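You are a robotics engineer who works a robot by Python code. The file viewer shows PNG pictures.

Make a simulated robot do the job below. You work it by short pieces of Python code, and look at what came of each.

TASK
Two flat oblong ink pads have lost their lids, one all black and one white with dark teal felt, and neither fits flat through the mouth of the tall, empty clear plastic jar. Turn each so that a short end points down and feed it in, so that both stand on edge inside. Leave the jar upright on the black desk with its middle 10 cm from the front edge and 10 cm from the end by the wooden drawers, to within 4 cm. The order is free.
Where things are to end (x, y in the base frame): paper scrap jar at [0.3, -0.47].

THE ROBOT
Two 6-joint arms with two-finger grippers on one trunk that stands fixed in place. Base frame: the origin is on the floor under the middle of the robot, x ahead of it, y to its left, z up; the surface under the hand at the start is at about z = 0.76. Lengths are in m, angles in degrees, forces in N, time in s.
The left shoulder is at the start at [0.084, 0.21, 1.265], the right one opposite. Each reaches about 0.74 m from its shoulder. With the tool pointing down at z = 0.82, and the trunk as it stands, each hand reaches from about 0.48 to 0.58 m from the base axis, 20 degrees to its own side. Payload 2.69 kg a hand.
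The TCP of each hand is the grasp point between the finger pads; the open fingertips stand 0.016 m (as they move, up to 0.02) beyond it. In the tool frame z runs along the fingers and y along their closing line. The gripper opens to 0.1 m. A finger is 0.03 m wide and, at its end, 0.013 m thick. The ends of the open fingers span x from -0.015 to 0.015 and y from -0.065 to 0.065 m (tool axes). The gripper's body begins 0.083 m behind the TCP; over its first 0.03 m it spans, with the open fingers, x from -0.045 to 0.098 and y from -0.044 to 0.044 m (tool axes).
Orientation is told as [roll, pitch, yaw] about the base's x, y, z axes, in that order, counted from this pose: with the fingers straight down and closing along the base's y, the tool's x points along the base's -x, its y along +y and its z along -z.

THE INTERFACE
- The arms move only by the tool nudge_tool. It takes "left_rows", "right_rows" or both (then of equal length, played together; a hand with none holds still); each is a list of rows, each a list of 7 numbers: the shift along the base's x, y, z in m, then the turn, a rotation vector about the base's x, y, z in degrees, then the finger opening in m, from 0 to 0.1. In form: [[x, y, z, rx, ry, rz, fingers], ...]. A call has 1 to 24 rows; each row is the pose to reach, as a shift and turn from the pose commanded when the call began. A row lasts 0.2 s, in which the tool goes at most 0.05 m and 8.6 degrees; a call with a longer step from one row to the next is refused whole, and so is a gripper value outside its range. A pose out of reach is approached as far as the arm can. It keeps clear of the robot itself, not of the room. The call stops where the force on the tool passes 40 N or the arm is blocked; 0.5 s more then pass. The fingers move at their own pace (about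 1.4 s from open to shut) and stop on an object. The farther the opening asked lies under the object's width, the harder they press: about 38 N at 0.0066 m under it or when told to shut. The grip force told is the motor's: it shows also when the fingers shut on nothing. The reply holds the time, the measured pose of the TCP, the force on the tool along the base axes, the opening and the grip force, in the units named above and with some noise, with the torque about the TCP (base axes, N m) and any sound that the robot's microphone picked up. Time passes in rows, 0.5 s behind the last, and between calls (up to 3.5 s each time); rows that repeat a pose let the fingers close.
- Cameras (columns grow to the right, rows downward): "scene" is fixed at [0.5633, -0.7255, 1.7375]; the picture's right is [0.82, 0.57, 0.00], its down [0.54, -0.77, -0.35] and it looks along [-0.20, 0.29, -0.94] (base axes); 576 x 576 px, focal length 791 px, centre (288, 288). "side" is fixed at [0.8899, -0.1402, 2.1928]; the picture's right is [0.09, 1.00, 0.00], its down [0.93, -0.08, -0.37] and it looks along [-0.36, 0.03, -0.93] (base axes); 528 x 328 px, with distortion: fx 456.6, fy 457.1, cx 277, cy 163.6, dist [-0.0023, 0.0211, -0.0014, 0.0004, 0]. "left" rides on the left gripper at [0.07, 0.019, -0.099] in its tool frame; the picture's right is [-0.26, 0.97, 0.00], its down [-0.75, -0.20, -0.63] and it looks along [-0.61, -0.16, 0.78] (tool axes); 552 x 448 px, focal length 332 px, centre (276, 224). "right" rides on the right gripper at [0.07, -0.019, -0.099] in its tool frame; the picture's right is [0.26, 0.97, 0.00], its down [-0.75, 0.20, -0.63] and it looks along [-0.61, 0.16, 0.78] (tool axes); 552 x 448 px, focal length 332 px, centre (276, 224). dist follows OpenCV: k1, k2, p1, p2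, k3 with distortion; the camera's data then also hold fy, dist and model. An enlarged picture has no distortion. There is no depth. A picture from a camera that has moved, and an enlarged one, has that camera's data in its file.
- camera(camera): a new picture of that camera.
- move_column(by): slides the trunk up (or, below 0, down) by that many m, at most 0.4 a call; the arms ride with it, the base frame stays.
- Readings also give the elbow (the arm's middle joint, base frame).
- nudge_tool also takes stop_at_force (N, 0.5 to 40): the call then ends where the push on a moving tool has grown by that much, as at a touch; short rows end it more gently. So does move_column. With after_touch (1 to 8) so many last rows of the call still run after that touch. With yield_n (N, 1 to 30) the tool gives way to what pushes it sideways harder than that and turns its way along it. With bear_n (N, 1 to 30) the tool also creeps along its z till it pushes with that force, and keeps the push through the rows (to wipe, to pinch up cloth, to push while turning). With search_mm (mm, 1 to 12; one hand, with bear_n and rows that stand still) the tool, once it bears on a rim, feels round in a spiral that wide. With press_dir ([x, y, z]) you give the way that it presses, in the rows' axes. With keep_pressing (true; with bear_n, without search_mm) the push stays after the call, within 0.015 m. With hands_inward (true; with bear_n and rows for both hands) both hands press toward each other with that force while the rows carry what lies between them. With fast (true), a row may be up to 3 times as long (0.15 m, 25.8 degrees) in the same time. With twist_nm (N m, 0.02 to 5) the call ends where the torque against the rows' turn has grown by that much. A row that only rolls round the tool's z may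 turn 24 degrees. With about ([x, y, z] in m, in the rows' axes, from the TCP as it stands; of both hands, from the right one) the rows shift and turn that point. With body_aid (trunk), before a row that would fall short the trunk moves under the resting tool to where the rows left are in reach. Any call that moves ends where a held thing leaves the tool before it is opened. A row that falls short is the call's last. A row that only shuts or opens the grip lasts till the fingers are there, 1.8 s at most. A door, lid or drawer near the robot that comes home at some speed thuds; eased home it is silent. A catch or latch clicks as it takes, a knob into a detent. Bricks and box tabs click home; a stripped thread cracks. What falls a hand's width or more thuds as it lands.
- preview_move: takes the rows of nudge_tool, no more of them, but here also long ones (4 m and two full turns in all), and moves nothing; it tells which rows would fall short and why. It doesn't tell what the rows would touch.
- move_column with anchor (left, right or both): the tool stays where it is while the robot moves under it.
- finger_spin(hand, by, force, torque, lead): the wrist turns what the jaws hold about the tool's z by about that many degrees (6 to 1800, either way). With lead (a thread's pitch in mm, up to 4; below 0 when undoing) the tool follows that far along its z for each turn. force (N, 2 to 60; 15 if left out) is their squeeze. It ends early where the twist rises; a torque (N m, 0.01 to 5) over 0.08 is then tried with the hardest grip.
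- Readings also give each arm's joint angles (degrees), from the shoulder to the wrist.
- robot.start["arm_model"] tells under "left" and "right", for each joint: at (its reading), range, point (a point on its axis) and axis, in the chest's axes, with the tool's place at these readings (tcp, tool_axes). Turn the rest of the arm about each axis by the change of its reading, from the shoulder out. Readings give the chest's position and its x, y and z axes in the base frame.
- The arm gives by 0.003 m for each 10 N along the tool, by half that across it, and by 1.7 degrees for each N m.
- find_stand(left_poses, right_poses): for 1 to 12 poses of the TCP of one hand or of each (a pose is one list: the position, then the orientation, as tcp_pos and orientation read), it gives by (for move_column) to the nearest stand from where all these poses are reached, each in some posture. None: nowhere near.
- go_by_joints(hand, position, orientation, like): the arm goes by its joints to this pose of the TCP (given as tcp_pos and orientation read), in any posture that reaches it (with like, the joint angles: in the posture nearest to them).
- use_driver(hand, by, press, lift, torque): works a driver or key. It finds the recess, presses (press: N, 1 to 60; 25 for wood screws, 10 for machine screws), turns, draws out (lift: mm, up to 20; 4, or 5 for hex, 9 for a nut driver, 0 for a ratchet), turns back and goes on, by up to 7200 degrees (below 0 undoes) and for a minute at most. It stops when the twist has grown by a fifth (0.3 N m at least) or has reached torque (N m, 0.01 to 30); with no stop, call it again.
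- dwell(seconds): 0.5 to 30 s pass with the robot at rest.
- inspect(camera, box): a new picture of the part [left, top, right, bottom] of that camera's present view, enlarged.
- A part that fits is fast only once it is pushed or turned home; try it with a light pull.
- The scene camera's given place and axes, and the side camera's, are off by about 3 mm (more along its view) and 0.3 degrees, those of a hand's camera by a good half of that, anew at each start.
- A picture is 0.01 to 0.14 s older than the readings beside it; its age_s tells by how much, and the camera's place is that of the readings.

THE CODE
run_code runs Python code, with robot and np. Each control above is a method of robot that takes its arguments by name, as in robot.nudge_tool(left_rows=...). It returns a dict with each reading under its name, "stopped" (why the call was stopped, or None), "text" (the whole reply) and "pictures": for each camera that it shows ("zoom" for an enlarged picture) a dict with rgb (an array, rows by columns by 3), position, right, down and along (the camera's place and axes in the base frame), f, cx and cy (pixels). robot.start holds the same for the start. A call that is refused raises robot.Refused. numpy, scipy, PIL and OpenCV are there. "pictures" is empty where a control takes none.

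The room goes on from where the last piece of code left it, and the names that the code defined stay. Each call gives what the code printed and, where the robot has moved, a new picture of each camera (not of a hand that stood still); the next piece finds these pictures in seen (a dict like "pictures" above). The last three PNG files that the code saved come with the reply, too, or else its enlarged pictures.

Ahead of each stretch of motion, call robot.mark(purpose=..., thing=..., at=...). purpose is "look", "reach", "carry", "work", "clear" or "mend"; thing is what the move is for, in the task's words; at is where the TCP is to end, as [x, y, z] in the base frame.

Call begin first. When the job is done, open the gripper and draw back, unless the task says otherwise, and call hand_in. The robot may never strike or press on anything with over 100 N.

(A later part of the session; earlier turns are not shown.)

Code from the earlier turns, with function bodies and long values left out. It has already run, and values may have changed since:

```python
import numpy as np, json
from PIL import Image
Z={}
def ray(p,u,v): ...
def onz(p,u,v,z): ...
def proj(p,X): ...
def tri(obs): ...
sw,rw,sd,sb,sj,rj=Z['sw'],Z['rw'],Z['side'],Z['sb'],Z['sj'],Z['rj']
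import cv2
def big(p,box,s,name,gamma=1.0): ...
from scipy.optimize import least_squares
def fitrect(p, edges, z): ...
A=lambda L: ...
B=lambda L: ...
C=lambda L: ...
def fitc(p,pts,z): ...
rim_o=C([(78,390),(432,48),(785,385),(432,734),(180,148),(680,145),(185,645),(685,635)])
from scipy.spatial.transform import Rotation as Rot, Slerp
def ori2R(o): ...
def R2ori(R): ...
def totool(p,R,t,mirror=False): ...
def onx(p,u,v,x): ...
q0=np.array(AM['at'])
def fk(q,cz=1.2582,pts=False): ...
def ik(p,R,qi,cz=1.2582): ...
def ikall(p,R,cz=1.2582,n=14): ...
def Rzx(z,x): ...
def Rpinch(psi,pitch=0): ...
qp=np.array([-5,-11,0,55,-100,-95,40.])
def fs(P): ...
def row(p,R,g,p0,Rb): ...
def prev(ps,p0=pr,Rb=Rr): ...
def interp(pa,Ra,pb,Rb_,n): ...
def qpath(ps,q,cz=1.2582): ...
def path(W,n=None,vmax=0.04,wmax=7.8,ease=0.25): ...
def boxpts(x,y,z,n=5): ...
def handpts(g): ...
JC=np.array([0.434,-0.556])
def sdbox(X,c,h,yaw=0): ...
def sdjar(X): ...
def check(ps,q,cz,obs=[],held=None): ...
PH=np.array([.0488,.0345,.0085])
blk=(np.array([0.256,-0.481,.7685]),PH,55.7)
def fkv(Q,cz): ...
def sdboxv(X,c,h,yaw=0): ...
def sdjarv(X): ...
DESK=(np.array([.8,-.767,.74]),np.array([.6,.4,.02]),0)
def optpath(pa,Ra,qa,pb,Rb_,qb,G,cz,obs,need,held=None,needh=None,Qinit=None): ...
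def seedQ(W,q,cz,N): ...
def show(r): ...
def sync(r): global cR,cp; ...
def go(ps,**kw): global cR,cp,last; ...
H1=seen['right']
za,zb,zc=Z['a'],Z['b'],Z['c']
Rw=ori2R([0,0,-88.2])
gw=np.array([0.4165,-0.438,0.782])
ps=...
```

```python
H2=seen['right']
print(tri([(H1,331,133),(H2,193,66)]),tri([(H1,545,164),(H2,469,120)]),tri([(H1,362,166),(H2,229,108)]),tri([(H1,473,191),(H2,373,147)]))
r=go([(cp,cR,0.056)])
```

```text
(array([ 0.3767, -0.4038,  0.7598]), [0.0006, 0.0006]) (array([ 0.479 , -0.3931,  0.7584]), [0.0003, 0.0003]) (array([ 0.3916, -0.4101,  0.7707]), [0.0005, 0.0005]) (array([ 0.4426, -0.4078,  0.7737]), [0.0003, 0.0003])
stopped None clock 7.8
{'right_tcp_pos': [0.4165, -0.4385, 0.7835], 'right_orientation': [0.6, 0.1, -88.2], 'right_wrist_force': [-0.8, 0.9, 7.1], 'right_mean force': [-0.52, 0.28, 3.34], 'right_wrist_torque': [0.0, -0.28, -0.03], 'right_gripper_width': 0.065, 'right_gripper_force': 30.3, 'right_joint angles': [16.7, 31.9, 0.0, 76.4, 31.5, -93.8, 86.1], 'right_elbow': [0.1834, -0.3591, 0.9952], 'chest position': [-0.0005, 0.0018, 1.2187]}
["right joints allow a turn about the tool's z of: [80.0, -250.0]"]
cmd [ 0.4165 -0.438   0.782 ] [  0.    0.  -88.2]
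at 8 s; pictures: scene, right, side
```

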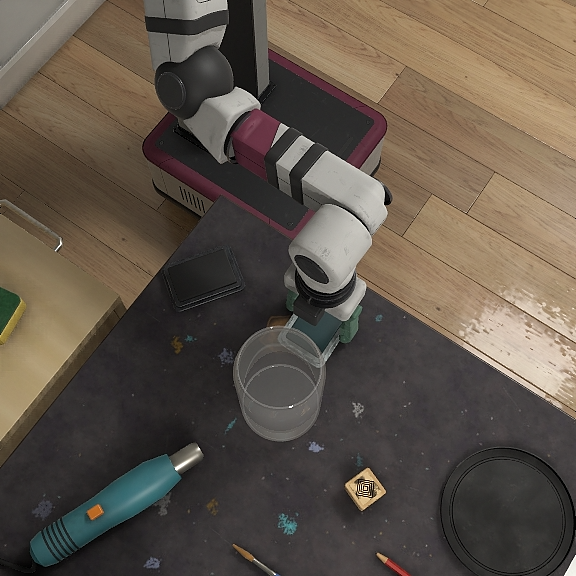

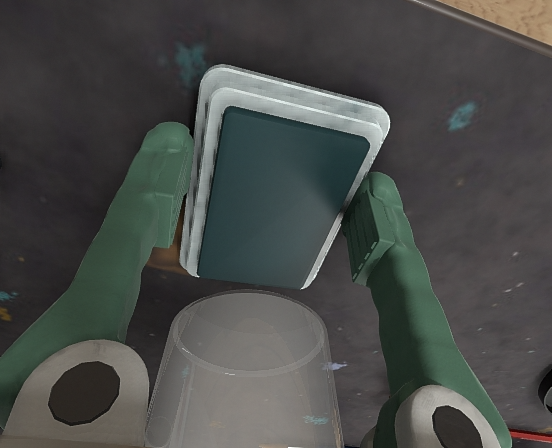

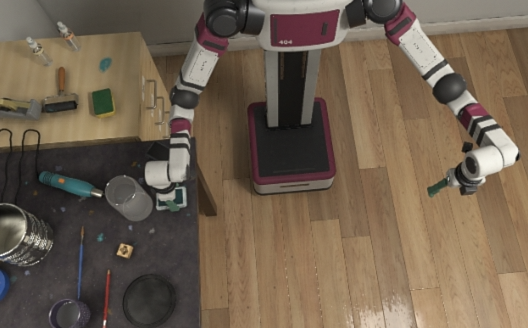

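```python
H3=seen['right']
print([onz(H3,u,v,0.765) for u,v in [(232,66),(375,104),(198,90),(181,262)]],onz(H3,551,54,.76),onz(H3,551,46,.758))
Rw2=ori2R([0,0,-80]);ax=Rpinch(10)[:,2]
wc=np.array([0.335,-0.3805,0.7835]);g2=wc-ax*0.009
robot.mark(purpose="carry",thing="white ink pad with dark teal felt",at=g2.tolist())
s_=Slerp([0,1],Rot.from_matrix([cR,Rw2]))
ps=path([(cp,cR,.056),(cp+(g2-cp)*.1+[0,0,.007],s_(.1).as_matrix(),.056),(cp+(g2-cp)*.88+[0,0,.006],s_(.88).as_matrix(),.056),(g2,Rw2,.056)],vmax=0.018,ease=.3)
for p,R,g in ps:print(p)
r=go(ps)
```

```text
[array([ 0.3898, -0.3994,  0.765 ]), array([ 0.4408, -0.3974,  0.765 ]), array([ 0.3802, -0.4102,  0.765 ]), array([ 0.384 , -0.4962,  0.765 ])] [ 0.492  -0.3666  0.76  ] [ 0.4917 -0.3646  0.758 ]
[ 0.4145 -0.4364  0.7843]
[ 0.4081 -0.4313  0.7892]
[ 0.3966 -0.4221  0.7892]
[ 0.3828 -0.4111  0.7893]
[ 0.3687 -0.3998  0.7893]
[ 0.3546 -0.3886  0.7893]
[ 0.3426 -0.3789  0.7893]
[ 0.3357 -0.3734  0.7852]
[ 0.3334 -0.3716  0.7835]
stopped stopped in row 9 (right hand): the held thing left the tool; the commanded pose is now the measured one clock 10.5
{'right_tcp_pos': [0.3386, -0.3735, 0.7924], 'right_orientation': [2.6, -0.7, -80.2], 'right_wrist_force': [1.3, -0.7, 2.4], 'right_wrist_torque': [0.02, -0.06, 0.03], 'right_gripper_width': 0.0553, 'right_gripper_force': 0.5, 'right_joint angles': [-1.8, 25.4, 0.0, 109.1, 25.7, -102.9, 87.8], 'right_elbow': [0.0877, -0.3355, 0.9572], 'chest position': [0.0008, -0.0007, 1.218]}
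["right joints allow a turn about the tool's z of: [80.0, -260.0]", 'stopped in row 9 (right hand): the held thing left the tool; the commanded pose is now the measured one']
cmd [ 0.3386 -0.3735  0.7924] [  2.6  -0.7 -80.2]
at 11 s; pictures: scene, right, side
```

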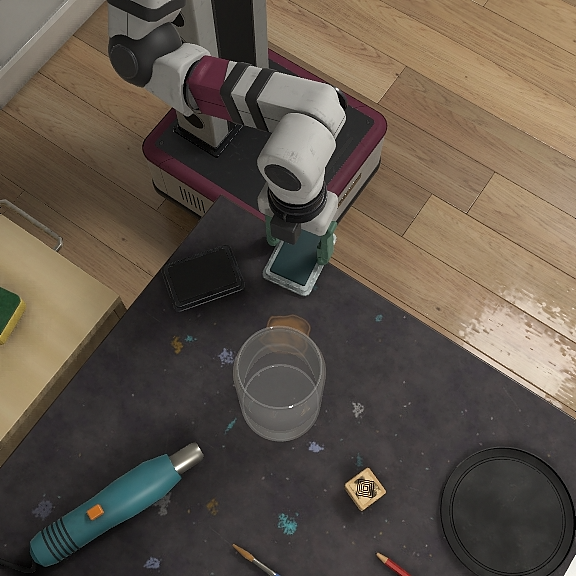

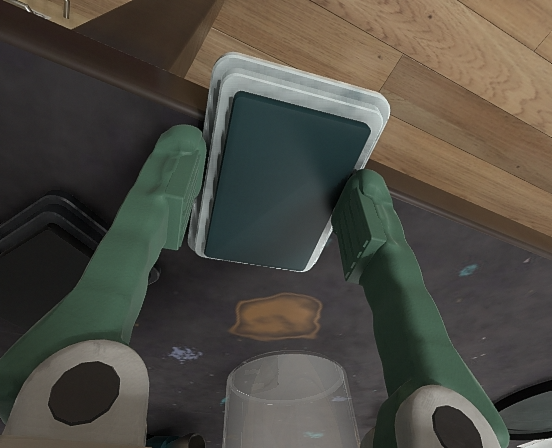

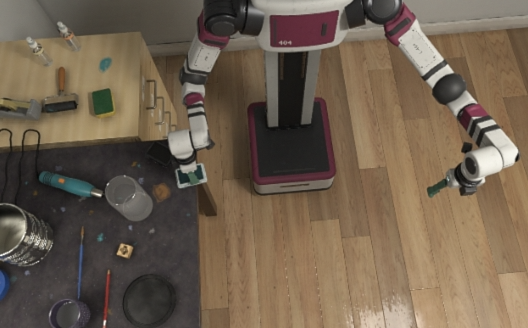

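```python
H4=seen['right'];print({a:b for a,b in H4.items() if a!='rgb'})
Z['a']=robot.inspect(camera="right",box=[130,30,430,290])['pictures']['zoom']
Z['b']=robot.inspect(camera="scene",box=[245,200,350,305])['pictures']['zoom']
rr=robot.inspect(camera="side",box=[145,145,235,200]);Z['c']=rr['pictures']['zoom'];print(rr['text'])
```

```text
{'position': array([ 0.3033, -0.3077,  0.8892]), 'right': array([0.9067, 0.4196, 0.0414]), 'down': array([ 0.2956, -0.7027,  0.6472]), 'along': array([ 0.3007, -0.5745, -0.7613]), 'f': 331.8, 'cx': 276.0, 'cy': 224.0, 'age_s': 0.099}
5.86 times; it has an f, cx and cy of its own
at 11 s; pictures: 134_zoom.png, 135_zoom.png, 136_zoom.png
```

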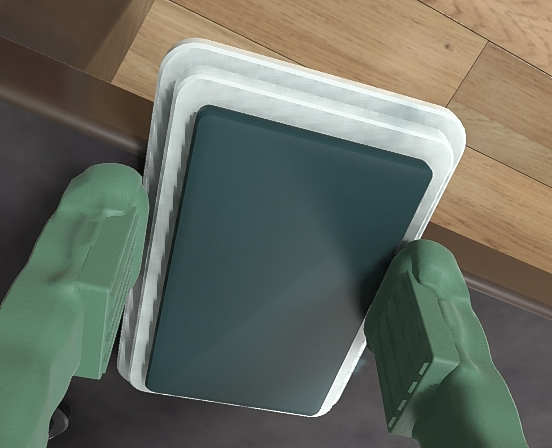

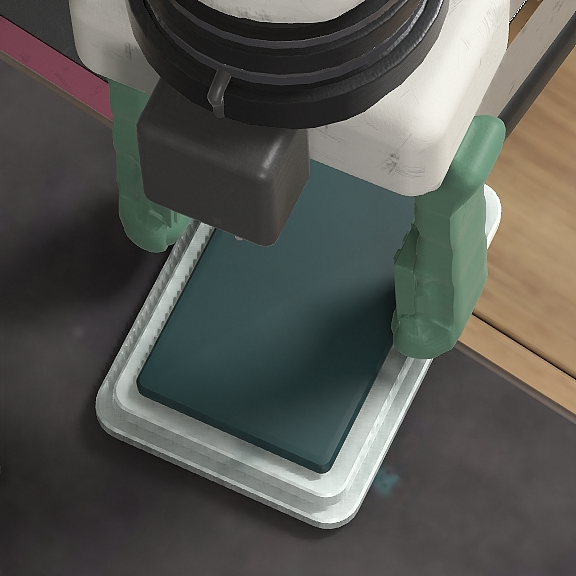

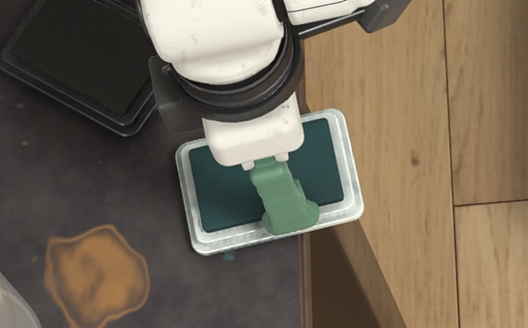

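```python
za,zb,zc=Z['a'],Z['b'],Z['c']
print('side',fitrect(zc,[[(190,139),(325,109)],[(210,255),(355,220)],[(175,158),(191,243)],[(345,120),(364,205)]],0.765),onz(zc,304,322,.76),onz(zc,306,80,.76))
print('scene far end',[onz(zb,u,v,.765) for u,v in [(110,432),(315,521),(358,508),(430,362),(100,395),(165,265)]],onz(zb,458,335,.76),onz(zb,470,318,.76),onz(zb,575,422,.76))
print('hand',fitrect(za,[[(160,65),(118,360)],[(465,148),(335,405)],[(215,40),(440,103)],[(140,392),(310,416)]],0.765))
print('hand felt',fitrect(za,[[(198,125),(149,385)],[(431,180),(320,408)],[(210,113),(420,166)],[(155,392),(310,414)]],0.775))
print('near end',onz(za,215,42,.765),onz(za,440,105,.765))
print('edge',[onz(za,u,v,.759) for u,v in [(0,90),(0,100),(551,312),(551,320)]])
print('felt corners',tri([(za,203,112),(zc,328,119)]),tri([(za,431,171),(zc,343,199)]),tri([(za,149,389),(zb,137,386),(zc,190,150)]),tri([(za,317,413),(zb,326,464),(zc,205,232)]))
```

```text
side (array([ 0.3461, -0.3792]), np.float64(0.0984278553246084), np.float64(0.07106869503939411), np.float64(98.94567800184306)) [ 0.4301 -0.3622  0.76  ] [ 0.2841 -0.3573  0.76  ]
scene far end [array([ 0.3232, -0.4337,  0.765 ]), array([ 0.3765, -0.4243,  0.765 ]), array([ 0.383 , -0.4157,  0.765 ]), array([ 0.3761, -0.3747,  0.765 ]), array([ 0.3157, -0.4273,  0.765 ]), array([ 0.3089, -0.3905,  0.765 ])] [ 0.3768 -0.3632  0.76  ] [ 0.3767 -0.3578  0.76  ] [ 0.4127 -0.3659  0.76  ]
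hand (array([ 0.3432, -0.3826]), np.float64(0.10248255627432679), np.float64(0.06900179316433802), np.float64(-80.5506798096418))
hand felt (array([ 0.3436, -0.3821]), np.float64(0.08027529353688717), np.float64(0.05047418070395965), np.float64(-80.44905219516284))
near end [ 0.3105 -0.3366  0.765 ] [ 0.3591 -0.3283  0.765 ]
edge [array([ 0.2722, -0.3658,  0.759 ]), array([ 0.2725, -0.3679,  0.759 ]), array([ 0.4284, -0.3655,  0.759 ]), array([ 0.4306, -0.3679,  0.759 ])]
felt corners (array([ 0.3134, -0.3457,  0.7722]), [0.0022, 0.0022]) (array([ 0.363 , -0.3383,  0.7714]), [0.0015, 0.0015]) (array([ 0.3257, -0.4231,  0.7756]), [0.0012, 0.0015, 0.0024]) (array([ 0.3746, -0.4146,  0.7753]), [0.0012, 0.0021, 0.0028])
at 11 s; pictures: none, as the robot has not moved
```

```python
cz=1.2185
wc=np.array([0.3435,-0.381,0.7685]);w2=(wc,PH,99.5);Rp=Rpinch(9.5);pp=wc-Rp[:,2]*0.049
N=22
G=np.interp(np.arange(N+1),[0,1,8,16,N],[.056,.056,.08,.08,.05])
need=np.array([np.interp(np.arange(N+1),[0,3,N-3,N],[.01,.016,.014,.008]),np.full(N+1,.014),np.interp(np.arange(N+1),[0,3,N-3,N],[-.003,.016,.015,.01]),np.full(N+1,.02)])
qn=np.array(last['right_joint angles'])
sl=Slerp([0,1],Rot.from_matrix([cR,Rp]))
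W=[(cp,cR,.085),(cp+[0,0.0,.02],sl(0.04).as_matrix(),.085),(pp+[0,-0.04,0.075],sl(.45).as_matrix(),.08),(pp+[0,0.015,0.04],sl(.8).as_matrix(),.07),(pp,Rp,.06)]
ps=optpath(cp,cR,qn,pp,Rp,qp,G,cz,[DESK,blk,w2],need,Qinit=seedQ(W,qn,cz,N))
q=check(ps,qn,cz,[blk,w2])
print(robot.preview_move(right_rows=[row(p,R,g,cp,cR) for p,R,g in ps])['text'])
```

```text
ik err 0.0 0.0 cost 176 wmax 7.84 turn 125.0 len 0.122
[ 0.34  -0.371  0.801] 0.056 [  -1   25  110   24 -106   87    0] mm [20 83 47  3]
[ 0.342 -0.368  0.809] 0.059 [   0   23  111   21 -109   84    0] mm [27 90 50 11]
[ 0.345 -0.364  0.814] 0.063 [   2   20  112   16 -111   80    0] mm [ 33 100  54  16]
[ 0.347 -0.359  0.817] 0.066 [   3   17  111    9 -112   74    0] mm [ 36 109  58  17]
[ 0.349 -0.353  0.818] 0.07 [   4   13  110    2 -113   68    0] mm [ 39 119  62  17]
[ 0.351 -0.348  0.818] 0.073 [   6    9  107   -6 -113   61    0] mm [ 41 127  66  16]
[ 0.353 -0.342  0.817] 0.077 [   7    5  104  -13 -113   55    0] mm [ 42 136  70  16]
[ 0.354 -0.337  0.815] 0.08 [   8    2  100  -21 -112   50    0] mm [ 44 147  75  17]
[ 0.355 -0.333  0.812] 0.08 [  10   -1   95  -27 -110   45    0] mm [ 45 156  80  16]
[ 0.356 -0.329  0.809] 0.08 [  11   -3   90  -34 -109   41    0] mm [ 46 156  85  16]
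[ 0.357 -0.325  0.805] 0.08 [  12   -5   84  -39 -107   38    0] mm [ 46 155  88  16]
[ 0.358 -0.323  0.8  ] 0.08 [  13   -7   77  -45 -105   37    0] mm [ 47 155  92  16]
[ 0.358 -0.322  0.795] 0.08 [  14   -8   69  -51 -103   36    0] mm [ 46 154  95  15]
[ 0.358 -0.322  0.79 ] 0.08 [  15   -9   61  -57 -101   37    0] mm [ 43 153  98  17]
[ 0.358 -0.324  0.785] 0.08 [ 16  -9  53 -62 -99  39   0] mm [ 39 153 100  16]
[ 0.356 -0.326  0.781] 0.08 [ 16  -9  46 -68 -97  41   0] mm [ 34 154 102  16]
[ 0.353 -0.328  0.777] 0.075 [ 16  -9  40 -75 -96  44   0] mm [ 29 156 102  16]
[ 0.349 -0.329  0.774] 0.07 [ 15  -9  35 -81 -95  47   0] mm [ 24 159 101  16]
[ 0.345 -0.331  0.772] 0.065 [ 13  -9  31 -87 -94  49   0] mm [ 21 163 100  17]
[ 0.341 -0.332  0.77 ] 0.06 [ 12  -8  29 -92 -93  51   0] mm [ 17 166  98  17]
[ 0.338 -0.332  0.769] 0.055 [ 11  -8  27 -96 -93  53   0] mm [ 14 169  96  17]
[ 0.335 -0.333  0.769] 0.05 [ 10  -7  26 -98 -93  54   0] mm [ 12 171  95  16]
every row is in reach
at 11 s; pictures: scene, side
```

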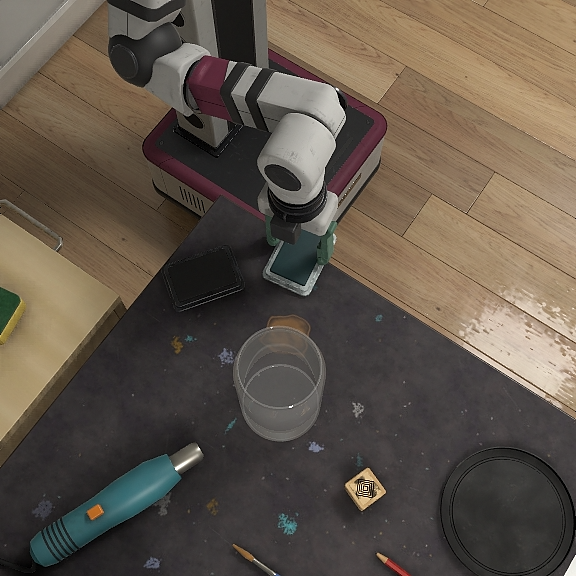

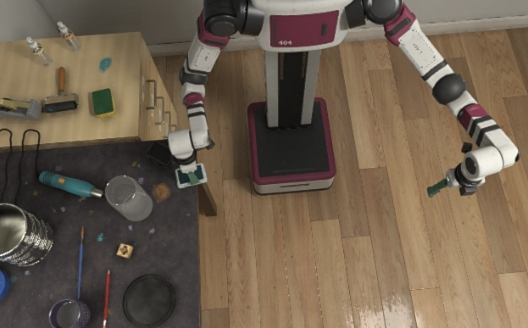

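```python
N=24
G=np.interp(np.arange(N+1),[0,1,8,19,N],[.056,.056,.09,.09,.066])
need=np.array([np.interp(np.arange(N+1),[0,3,N-3,N],[.01,.016,.016,.008]),np.full(N+1,.014),np.interp(np.arange(N+1),[0,3,5,N-3,N],[-.003,.015,.021,.022,.02]),np.full(N+1,.02)])
ps=optpath(cp,cR,qn,pp,Rp,qp,G,cz,[DESK,blk,w2],need,Qinit=seedQ(W,qn,cz,N))
q=check(ps,qn,cz,[blk,w2])
def lagtest(ps,p0,R0_,g0,qn,obs):
    Q=qpath([(p0,R0_)]+[(p,R) for p,R,g in ps],np.array(qn,float),cz)[:,:6];G=np.array([g0]+[g for p,R,g in ps]);k=np.arange(len(Q));t=np.arange(0,len(Q)+2,1.)
    for lag,gl in [(0,3),(.5,1.5),(-.3,1.5)]:
        Q2=np.array([np.interp(t-(lag if j<3 else 0),k,Q[:,j]) for j in range(6)]).T;g=np.interp(t-gl,k,G)
        p,R=fkv(Q2,cz)
        for o in obs:print(lag,gl,[int(1000*sdbox(np.vstack(handpts(g[i]))@R[i].T+p[i],*o)) for i in range(len(t))])
lagtest(ps,cp,cR,.056,qn,[w2,DESK])
print(robot.preview_move(right_rows=[row(p,R,g,cp,cR) for p,R,g in ps])['text'])
```

```text
ik err 0.0 0.0 cost 201 wmax 6.91 turn 124.0 len 0.181
[ 0.34  -0.373  0.801] 0.056 [  -1   26  110   26 -105   88    0] mm [19 80 46  3]
[ 0.342 -0.372  0.808] 0.061 [   0   25  111   24 -108   86    0] mm [26 84 46 10]
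[ 0.344 -0.371  0.813] 0.066 [   1   23  111   21 -110   83    0] mm [32 90 48 15]
[ 0.347 -0.369  0.817] 0.071 [   2   21  111   15 -111   79    0] mm [36 96 50 18]
[ 0.349 -0.366  0.82 ] 0.075 [   3   17  110    8 -113   73    0] mm [ 39 105  53  21]
[ 0.352 -0.362  0.823] 0.08 [   5   13  109   -1 -113   67    0] mm [ 43 115  57  23]
[ 0.354 -0.357  0.826] 0.085 [   6    9  106  -10 -113   60    0] mm [ 45 124  63  24]
[ 0.357 -0.353  0.829] 0.09 [   8    5  103  -19 -112   53    0] mm [ 48 135  71  25]
[ 0.36  -0.347  0.831] 0.09 [   9    2  100  -27 -111   47    0] mm [ 50 144  80  24]
[ 0.363 -0.343  0.832] 0.09 [  11   -1   96  -34 -109   42    0] mm [ 51 142  87  24]
[ 0.367 -0.338  0.832] 0.09 [  12   -4   91  -40 -107   38    0] mm [ 52 140  95  23]
[ 0.372 -0.334  0.83 ] 0.09 [  13   -6   86  -46 -105   35    0] mm [ 51 138 101  22]
[ 0.377 -0.331  0.826] 0.09 [  13   -7   80  -51 -102   33    0] mm [ 50 137 107  22]
[ 0.382 -0.328  0.819] 0.09 [ 14  -8  73 -56 -99  32   0] mm [ 47 136 112  22]
[ 0.387 -0.327  0.811] 0.09 [ 15  -9  66 -61 -96  34   0] mm [ 44 136 116  22]
[ 0.39  -0.326  0.802] 0.09 [ 16  -9  59 -66 -93  36   0] mm [ 42 138 118  22]
[ 0.389 -0.327  0.792] 0.09 [ 15  -9  51 -71 -91  39   0] mm [ 39 140 118  22]
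[ 0.384 -0.327  0.784] 0.09 [ 15  -9  45 -77 -89  43   0] mm [ 35 144 118  22]
[ 0.377 -0.328  0.779] 0.09 [ 13  -9  41 -83 -88  45   0] mm [ 31 149 115  23]
[ 0.368 -0.329  0.775] 0.085 [ 12  -9  37 -89 -88  48   0] mm [ 25 155 112  22]
[ 0.358 -0.33   0.772] 0.08 [ 10  -8  34 -93 -89  50   0] mm [ 20 160 108  22]
[ 0.348 -0.331  0.77 ] 0.076 [ 10  -8  31 -96 -90  52   0] mm [ 16 165 103  22]
[ 0.34  -0.332  0.769] 0.071 [ 10  -8  28 -98 -91  53   0] mm [ 14 169  99  22]
[ 0.335 -0.333  0.769] 0.066 [ 10  -7  26 -98 -93  54   0] mm [ 12 171  97  22]
0 3 [-3, 2, 9, 15, 18, 19, 20, 21, 22, 22, 22, 22, 21, 21, 22, 21, 21, 21, 21, 23, 23, 25, 27, 27, 26, 24, 23]
0 3 [10, 19, 26, 31, 35, 39, 42, 45, 47, 49, 51, 52, 51, 49, 46, 43, 41, 38, 35, 31, 25, 21, 16, 13, 12, 12, 12]
0.5 1.5 [-3, 0, 7, 13, 18, 22, 24, 26, 27, 28, 27, 26, 25, 23, 24, 26, 27, 26, 23, 18, 17, 18, 18, 20, 21, 22, 21]
0.5 1.5 [10, 15, 24, 31, 36, 40, 43, 46, 48, 50, 51, 52, 52, 51, 47, 44, 40, 37, 35, 32, 28, 23, 18, 15, 12, 12, 12]
-0.3 1.5 [-3, 4, 10, 14, 16, 18, 20, 21, 22, 23, 23, 22, 22, 22, 20, 19, 21, 22, 25, 25, 27, 27, 25, 24, 24, 22, 21]
-0.3 1.5 [12, 20, 26, 31, 34, 36, 40, 43, 46, 49, 50, 51, 51, 49, 46, 44, 42, 38, 34, 29, 24, 19, 15, 13, 12, 12, 12]
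every row is in reach
at 11 s; pictures: scene, side
```

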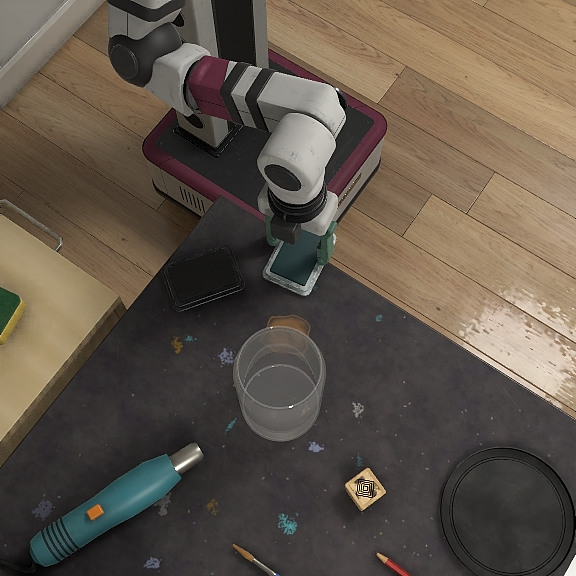

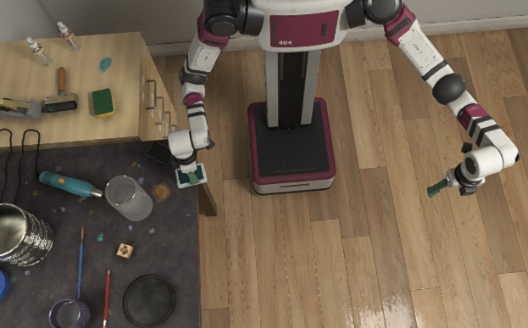

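```python
robot.mark(purpose="reach",thing="white ink pad with dark teal felt",at=(pp+Rp[:,2]*0.003).tolist())
r=go(ps)
```

```text
stopped None clock 15.7
{'right_tcp_pos': [0.3338, -0.3331, 0.768], 'right_orientation': [-90.7, -0.2, 9.7], 'right_wrist_force': [-1.0, 0.5, 0.1], 'right_wrist_torque': [-0.05, 0.02, -0.05], 'right_gripper_width': 0.0652, 'right_gripper_force': 0.0, 'right_joint angles': [10.1, -7.3, 0.0, 24.3, -98.9, -93.2, 55.6], 'right_elbow': [0.1421, -0.1742, 0.9436], 'chest position': [0.0008, -0.0002, 1.2184]}
["right joints allow a turn about the tool's z of: [110.0, -220.0]"]
cmd [ 0.3354 -0.3327  0.7685] [-90.   -0.    9.5]
at 16 s; pictures: scene, right, side
```

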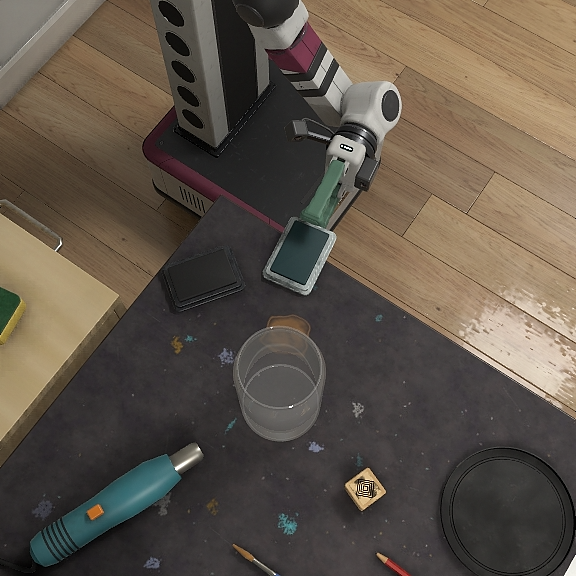

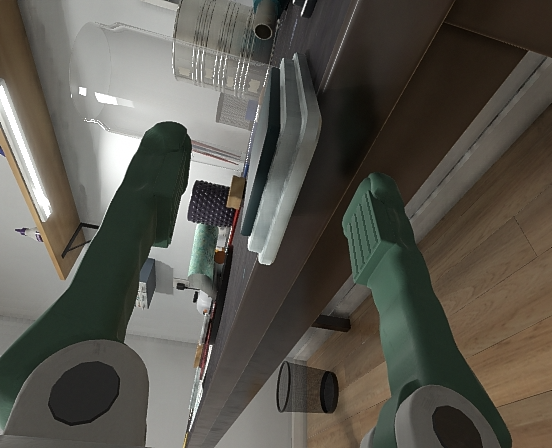

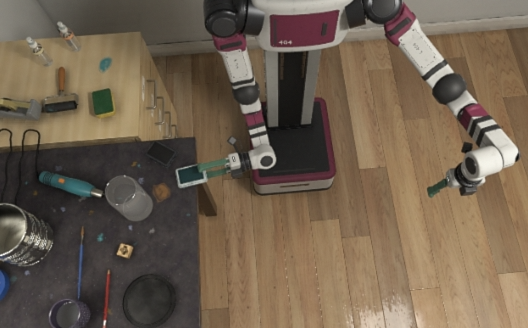

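```python
H5=seen['right']
def rrect(L,W,r,z,n=6):
    P=[]
    for k,(sx,sy) in enumerate([(1,1),(-1,1),(-1,-1),(1,-1)]):
        for a in np.linspace(k*np.pi/2,(k+1)*np.pi/2,n):
            P.append([sx*(L/2-r)+r*np.cos(a),sy*(W/2-r)+r*np.sin(a),z])
    return np.array(P)
def padlines(c,R):
    return [rrect(*a)@R.T+c for a in [(.0975,.069,.007,0),(.0975,.069,.007,.005),(.0795,.0503,.002,.016)]]
def draw(p,lines,name,s=2,gamma=1.0):
    im=cv2.resize((255*(p['rgb']/255.)**gamma).astype(np.uint8),None,fx=s,fy=s,interpolation=cv2.INTER_CUBIC)
    for i,L in enumerate(lines):
        cv2.polylines(im,[np.round(proj(p,L)*s).astype(np.int32)],True,[(255,0,0),(255,255,0),(0,255,0),(0,200,255)][i%4],1)
    Image.fromarray(im).save(name)
Rz=lambda a:Rot.from_euler('z',a,degrees=True).as_matrix()
def circ(c,r,z):
    a=np.linspace(0,2*np.pi,60);return np.stack([c[0]+r*np.cos(a),c[1]+r*np.sin(a),0*a+z],1)
L=padlines(np.array([0.3435,-0.381,0.76]),Rz(99.5))+[np.array([[.27,-.3655,.759],[.6,-.3655,.759]])]
za=robot.inspect(camera="right",box=[130,30,440,290])['pictures']['zoom'];draw(za,L,'a.png',gamma=.7)
zb=robot.inspect(camera="scene",box=[250,180,370,300])['pictures']['zoom'];draw(zb,L,'b.png')
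zj=robot.inspect(camera="right",box=[50,0,290,190])['pictures']['zoom'];draw(zj,[circ(JC,.0452,.932)],'c.png',gamma=1.3)
```

```text
at 16 s; pictures: a.png, b.png, c.png
```

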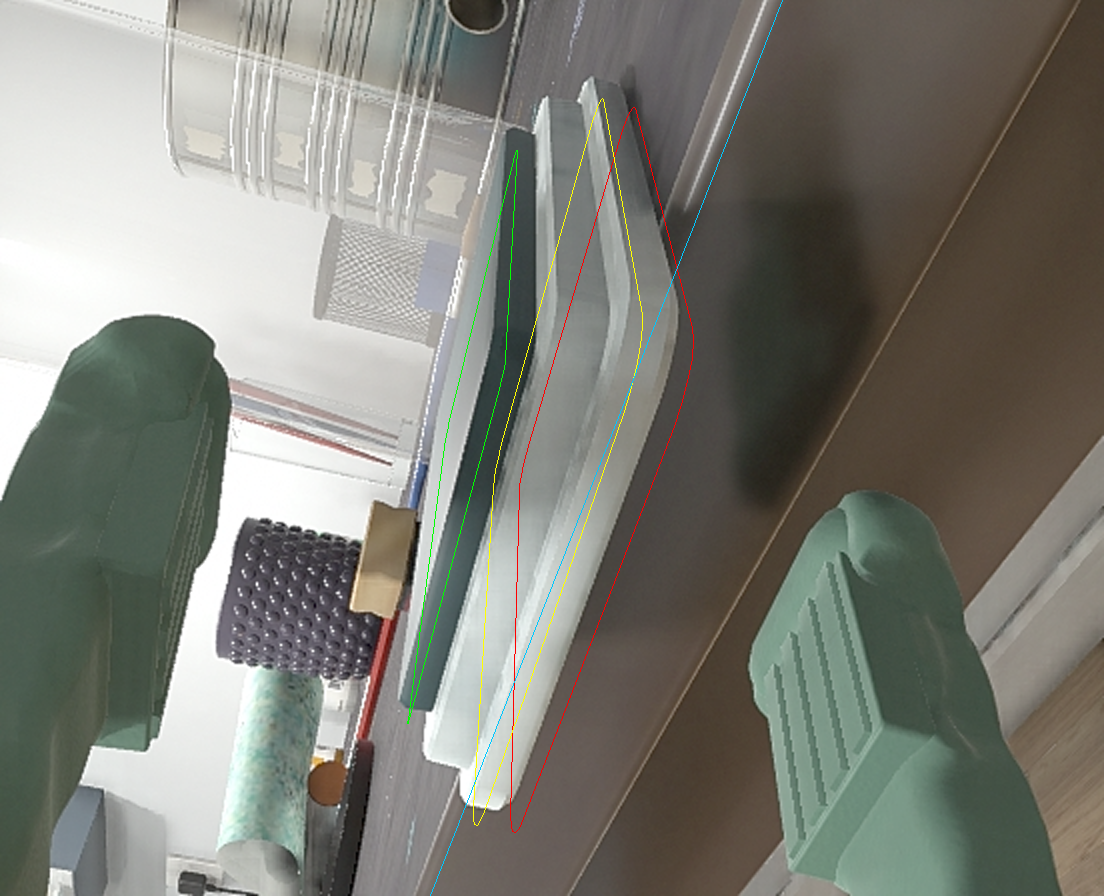

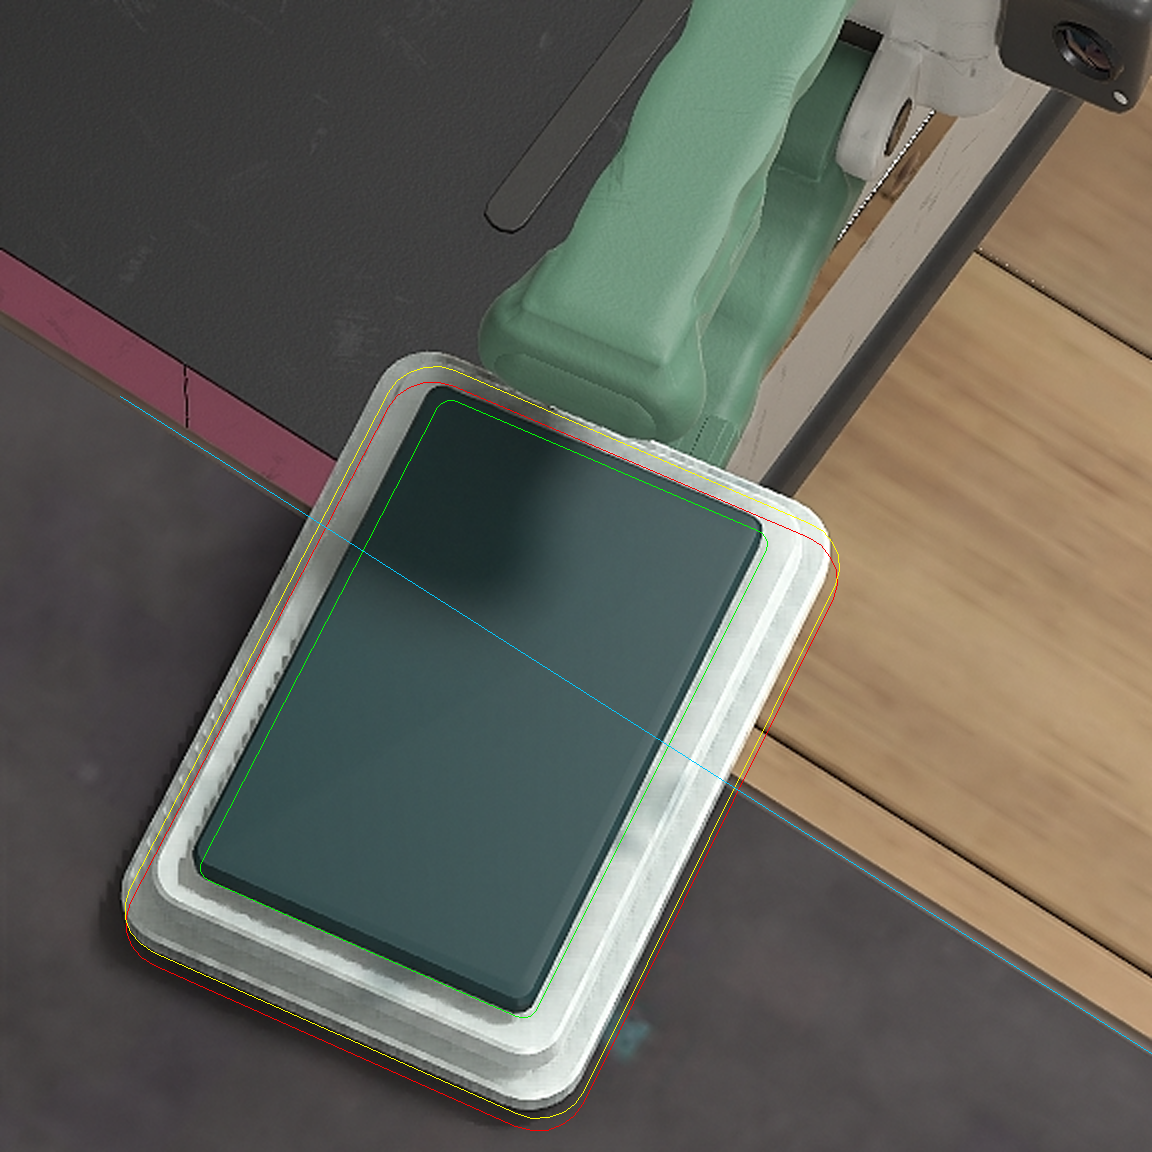

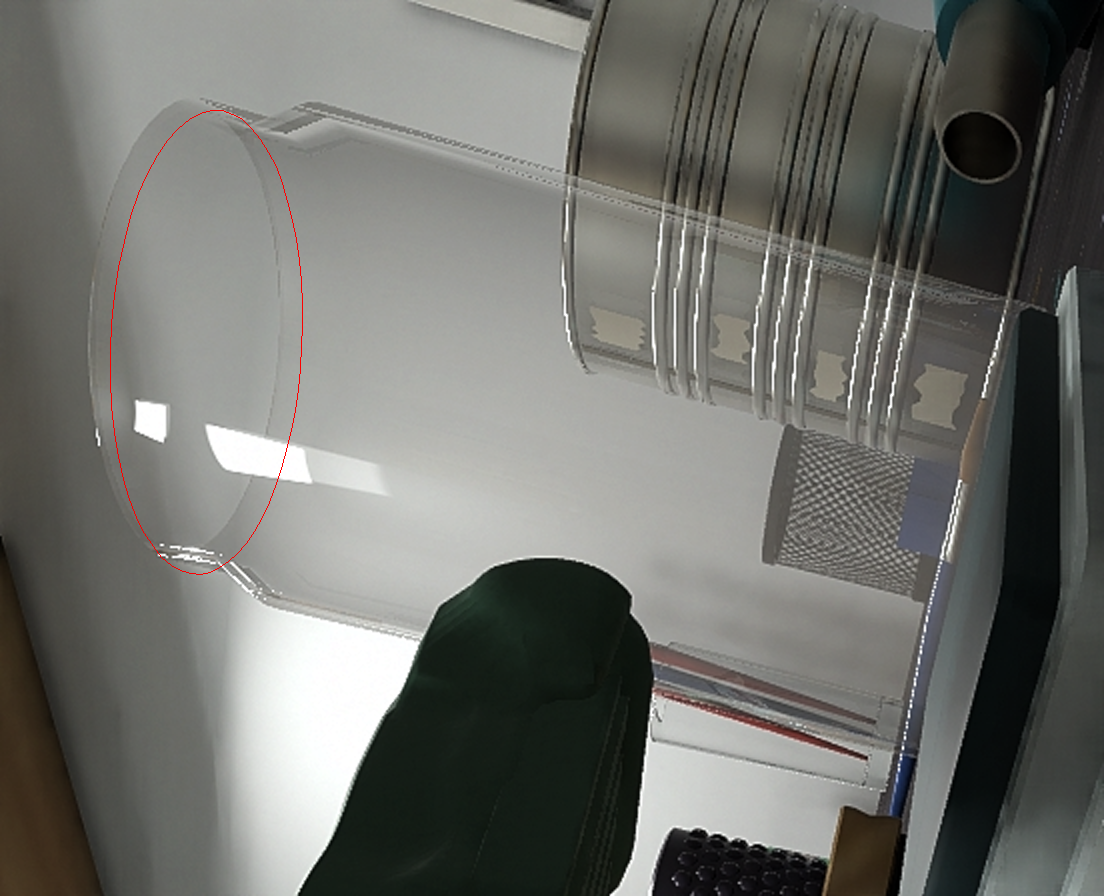

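```python
print(onz(zb,280,205,0.806),onz(zb,280,205,0.802))
pg=cp+Rp[:,2]*0.005+[0.001,0,0.001]
r=go([(cp+(pg-cp)*.5,cR,.052),(pg,cR,.038),(pg,cR,0.0)])
```

```text
[ 0.3342 -0.3505  0.806 ] [ 0.3332 -0.3488  0.802 ]
stopped None clock 17.2
{'right_tcp_pos': [0.3369, -0.3388, 0.7679], 'right_orientation': [-90.6, -0.1, 9.1], 'right_wrist_force': [1.0, -1.3, 0.4], 'right_wrist_torque': [0.0, -0.02, -0.02], 'right_gripper_width': 0.0162, 'right_gripper_force': 37.8, 'right_joint angles': [10.9, -6.8, 0.0, 23.6, -97.9, -93.1, 55.6], 'right_elbow': [0.148, -0.1726, 0.9449], 'chest position': [0.0008, -0.0002, 1.2184]}
["right joints allow a turn about the tool's z of: [110.0, -220.0]"]
cmd [ 0.3372 -0.3376  0.7695] [-90.   -0.    9.5]
at 17 s; pictures: scene, right, side
```

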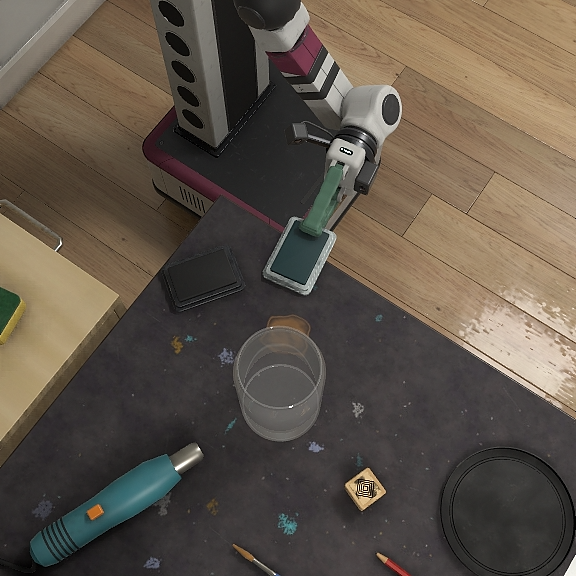

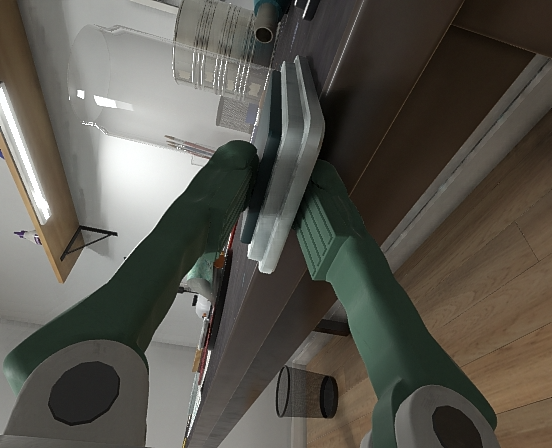

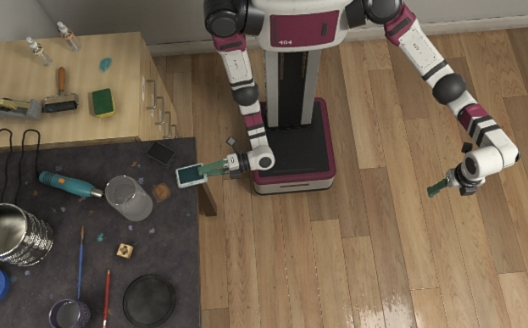

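```python
H6=seen['right'];Rm=ori2R(last['right_orientation']);pm=np.array(last['right_tcp_pos'])
g1=totool(H6,Rm,pm);g2=totool(H6,Rm,pm,True)
for u,v in [(222,145),(195,180),(165,215),(130,250),(100,285),(60,308),(20,340),(5,365),(10,385)]:print('up',onx(g1,u,v,0.010))
for u,v in [(335,165),(358,205),(378,245),(400,280),(420,305),(450,340),(480,380),(495,420)]:print('lo',onx(g1,u,v,0.010))
print('pivots',onx(g1,84,392,.014),onx(g1,457,432,.014))
# rim from three views
zjp=[(u/2,v/2) for u,v in [(192,99),(130,155),(100,250),(89,350),(100,450),(130,520),(170,555),(225,535),(265,450),(281,320),(272,200),(240,125)]]
def rimres(x,obs):
    out=[]
    for p,pts in obs:
        a=np.linspace(0,2*np.pi,1500);C3=np.stack([x[0]+x[3]*np.cos(a),x[1]+x[3]*np.sin(a),0*a+x[2]],1);U=proj(p,C3)
        dist=(np.array(x[:3])-p['position'])@p['along']
        out+=[np.linalg.norm(U-q_,axis=1).min()*dist/p['f']*1000 for q_ in np.array(pts)]
    return np.array(out)
obs=[(sj,rim_o),(sd,[(117,198),(170,150),(221,196),(168,245)]),(rj,[(0,236),(60,276),(95,325),(106,370),(85,414),(20,432)]),(zj,zjp)]
r_=least_squares(rimres,[.434,-.556,.934,.045],args=(obs,),diff_step=1e-3);print(r_.x,np.round(r_.fun,1))
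za=robot.inspect(camera="scene",box=[250,130,400,300])['pictures']['zoom']
zb=robot.inspect(camera="right",box=[170,40,400,300])['pictures']['zoom']
```

```text
up [ 0.01   -0.0244  0.0204]
up [ 0.01   -0.0296 -0.008 ]
up [ 0.01   -0.0341 -0.0281]
up [ 0.01   -0.0384 -0.0433]
up [ 0.01   -0.0407 -0.0546]
up [ 0.01   -0.0454 -0.0614]
up [ 0.01   -0.0485 -0.0688]
up [ 0.01   -0.0482 -0.0733]
up [ 0.01   -0.0458 -0.0762]
lo [0.01   0.0241 0.0271]
lo [ 0.01    0.0292 -0.0006]
lo [ 0.01    0.0319 -0.0217]
lo [ 0.01    0.0353 -0.0358]
lo [ 0.01    0.0388 -0.044 ]
lo [ 0.01    0.0436 -0.0539]
lo [ 0.01    0.0471 -0.0637]
lo [ 0.01    0.046  -0.0724]
pivots [ 0.014  -0.0338 -0.0776] [ 0.014   0.0318 -0.0772]
[ 0.4344 -0.5562  0.9356  0.0446] [0.1 0.  0.3 0.3 0.3 0.2 0.9 0.9 2.7 3.9 5.2 3.6 1.1 0.1 1.2 2.3 1.9 0.3 2.2 1.3 0.5 0.5 0.  1.3 2.3 1.1 0.9 1.  0.3 1.3]
at 17 s; pictures: 148_zoom.png, 149_zoom.png
```

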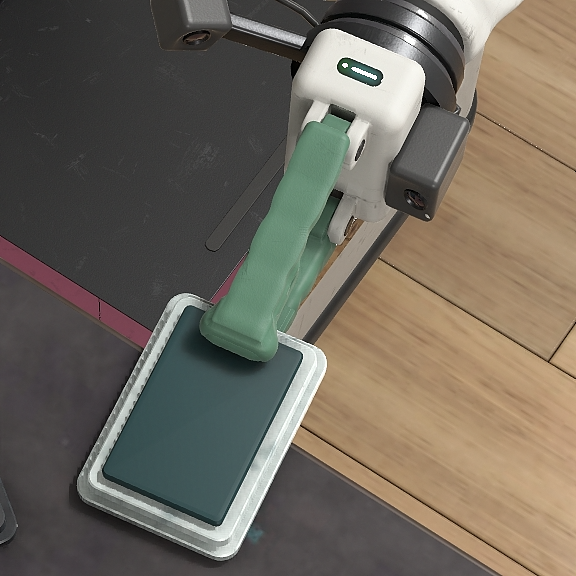

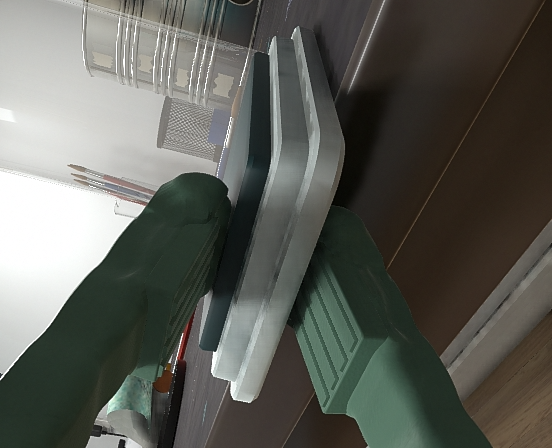

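```python
JC=np.array([0.4344,-0.556]);JH=0.935
held=boxpts((-.0345,.0345),(-.0085,.0085),(-.006,.092),7)
def Rjar(psi,tilt,dirv=(0.7,-0.7)):
    d=np.array([*dirv,0.]);d/=np.linalg.norm(d)
    return Rot.from_rotvec(np.cross([0,0,-1],d)*np.radians(tilt)).as_matrix()@ori2R([0,0,psi])
def jarpose(R,zt,off=(0,0)):
    # tool point (0,0,zt) lies in the middle of the mouth
    return np.array([JC[0]+off[0],JC[1]+off[1],JH])-R[:,2]*zt
for tilt in (0,4,6,8,10):
    for zt in (0.107,0.08,0.06):
        R=Rjar(15,tilt);q,e=ik(jarpose(R,zt),R,q0,cz);print(tilt,zt,np.round(q),round(e,1))
Rt=Rjar(15,6);pt=jarpose(Rt,0.107)
qn=np.array(last['right_joint angles']);N=24
sl=Slerp([0,1],Rot.from_matrix([cR,Rt]))
W=[(cp,cR,0),(cp+[0.002,-0.002,.035],sl(.04).as_matrix(),0),([0.37,-0.40,0.92],sl(.45).as_matrix(),0),([0.41,-0.49,1.035],sl(.85).as_matrix(),0),(pt,Rt,0)]
k=np.arange(N+1)
need=np.array([np.interp(k,[0,3,5,N],[.004,.005,.015,.015]),np.full(N+1,.02),np.full(N+1,.02)])
needh=np.array([np.interp(k,[0,1,2,5,N],[0,.005,.013,.04,.04]),np.interp(k,[0,4,N],[0.0,.03,.03]),np.interp(k,[0,N-4,N],[.03,.028,.015])])
ps=optpath(cp,cR,qn,pt,Rt,q0,np.full(N+1,.016),cz,[DESK,blk],need,held,needh,Qinit=seedQ(W,qn,cz,N))
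q=check(ps,qn,cz,[blk],held)
ps=[(p,R,0.0) for p,R,g in ps]
print(robot.preview_move(right_rows=[row(p,R,g,cp,cR) for p,R,g in ps])['text'])
```

```text
0 0.107 [  37.   65.    0.   72.   59. -115.  -21.] 7.2
0 0.08 [  37.   61.    0.   69.   55. -114.  -23.] 0.0
0 0.06 [  35.   60.    0.   69.   54. -112.  -24.] 0.0
4 0.107 [  32.   66.    0.   80.   61. -114.  -16.] 0.0
4 0.08 [  30.   64.    0.   79.   59. -111.  -17.] 0.0
4 0.06 [  29.   62.    0.   78.   56. -109.  -18.] 0.0
6 0.107 [  29.   68.    0.   85.   63. -112.  -13.] 0.0
6 0.08 [  27.   65.    0.   84.   60. -109.  -14.] 0.0
6 0.06 [  26.   63.    0.   82.   57. -107.  -16.] 0.0
8 0.107 [  26.   70.    0.   90.   64. -110.  -10.] 0.0
8 0.08 [  24.   66.    0.   88.   61. -107.  -12.] 0.0
8 0.06 [  24.   64.    0.   86.   58. -105.  -14.] 0.0
10 0.107 [  23.   71.    0.   94.   65. -107.   -7.] 0.0
10 0.08 [  22.   68.    0.   91.   61. -105.   -9.] 0.0
10 0.06 [  21.   65.    0.   89.   58. -103.  -11.] 0.0
ik err 0.0 0.0 cost 418 wmax 5.15 turn 97.0 len 0.426
[ 0.34  -0.339  0.777] 0.016 [  7  -7  35 -99 -89  49   0] mm [  6 163  91   5  89  26]
[ 0.346 -0.342  0.788] 0.016 [  4  -8  44 -99 -86  43   0] mm [  5 157  92  13  84  27]
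[ 0.353 -0.346  0.802] 0.016 [  2  -8  53 -97 -82  36   0] mm [ 16 150  94  22  79  31]
[ 0.36  -0.351  0.818] 0.016 [  0  -9  63 -95 -79  29   0] mm [ 30 143  97  33  73  40]
[ 0.368 -0.356  0.835] 0.016 [ -1  -9  71 -91 -76  22   0] mm [ 47 134 103  44  68  53]
[ 0.376 -0.362  0.854] 0.016 [ -2  -9  79 -85 -73  14   0] mm [ 64 126 110  56  62  67]
[ 0.385 -0.368  0.872] 0.016 [ -1  -9  87 -79 -72   5   0] mm [ 81 117 121  68  55  83]
[ 0.393 -0.374  0.891] 0.016 [  0  -8  94 -71 -73  -3   0] mm [ 99 108 134  81  49 100]
[ 0.401 -0.38   0.91 ] 0.016 [  2  -6 101 -63 -76 -11   0] mm [117 103 148  94  43 118]
[ 0.409 -0.387  0.929] 0.016 [  4  -3 108 -54 -80 -18   0] mm [136  94 164 107  36 135]
[ 0.417 -0.393  0.948] 0.016 [  6   2 114 -44 -87 -23   0] mm [154  87 181 121  31 153]
[ 0.424 -0.401  0.967] 0.016 [  9   8 119 -34 -94 -24   0] mm [173  83 197 134  29 171]
[ 0.43  -0.408  0.985] 0.016 [  11   15  123  -23 -101  -23    0] mm [191  84 214 148  32 187]
[ 0.436 -0.416  1.003] 0.016 [  13   24  126  -11 -107  -19    0] mm [209  88 230 162  30 202]
[ 0.44  -0.426  1.019] 0.016 [  15   33  128    2 -111  -13    0] mm [225  94 244 176  28 215]
[ 0.443 -0.437  1.033] 0.016 [  16   42  127   15 -113   -6    0] mm [240  98 256 187  28 224]
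[ 0.444 -0.451  1.045] 0.016 [  17   51  126   28 -113   -1    0] mm [252 100 266 197  29 231]
[ 0.444 -0.465  1.053] 0.016 [  19   58  122   38 -112    2    0] mm [262 101 273 203  28 233]
[ 0.442 -0.481  1.057] 0.016 [  20   63  117   47 -111    3    0] mm [266  98 275 204  28 232]
[ 0.439 -0.498  1.056] 0.016 [  22   66  111   54 -110    1    0] mm [267  94 275 202  29 228]
[ 0.436 -0.514  1.053] 0.016 [  23   68  104   59 -110   -2    0] mm [266  90 274 198  28 224]
[ 0.432 -0.529  1.049] 0.016 [  25   69   97   62 -110   -6    0] mm [263  87 272 194  23 219]
[ 0.429 -0.541  1.045] 0.016 [  27   68   90   63 -111  -10    0] mm [261  84 270 190  18 215]
[ 0.426 -0.548  1.041] 0.016 [  29   68   85   63 -112  -13    0] mm [259  83 269 187  13 211]
every row is in reach
at 17 s; pictures: scene, side
```

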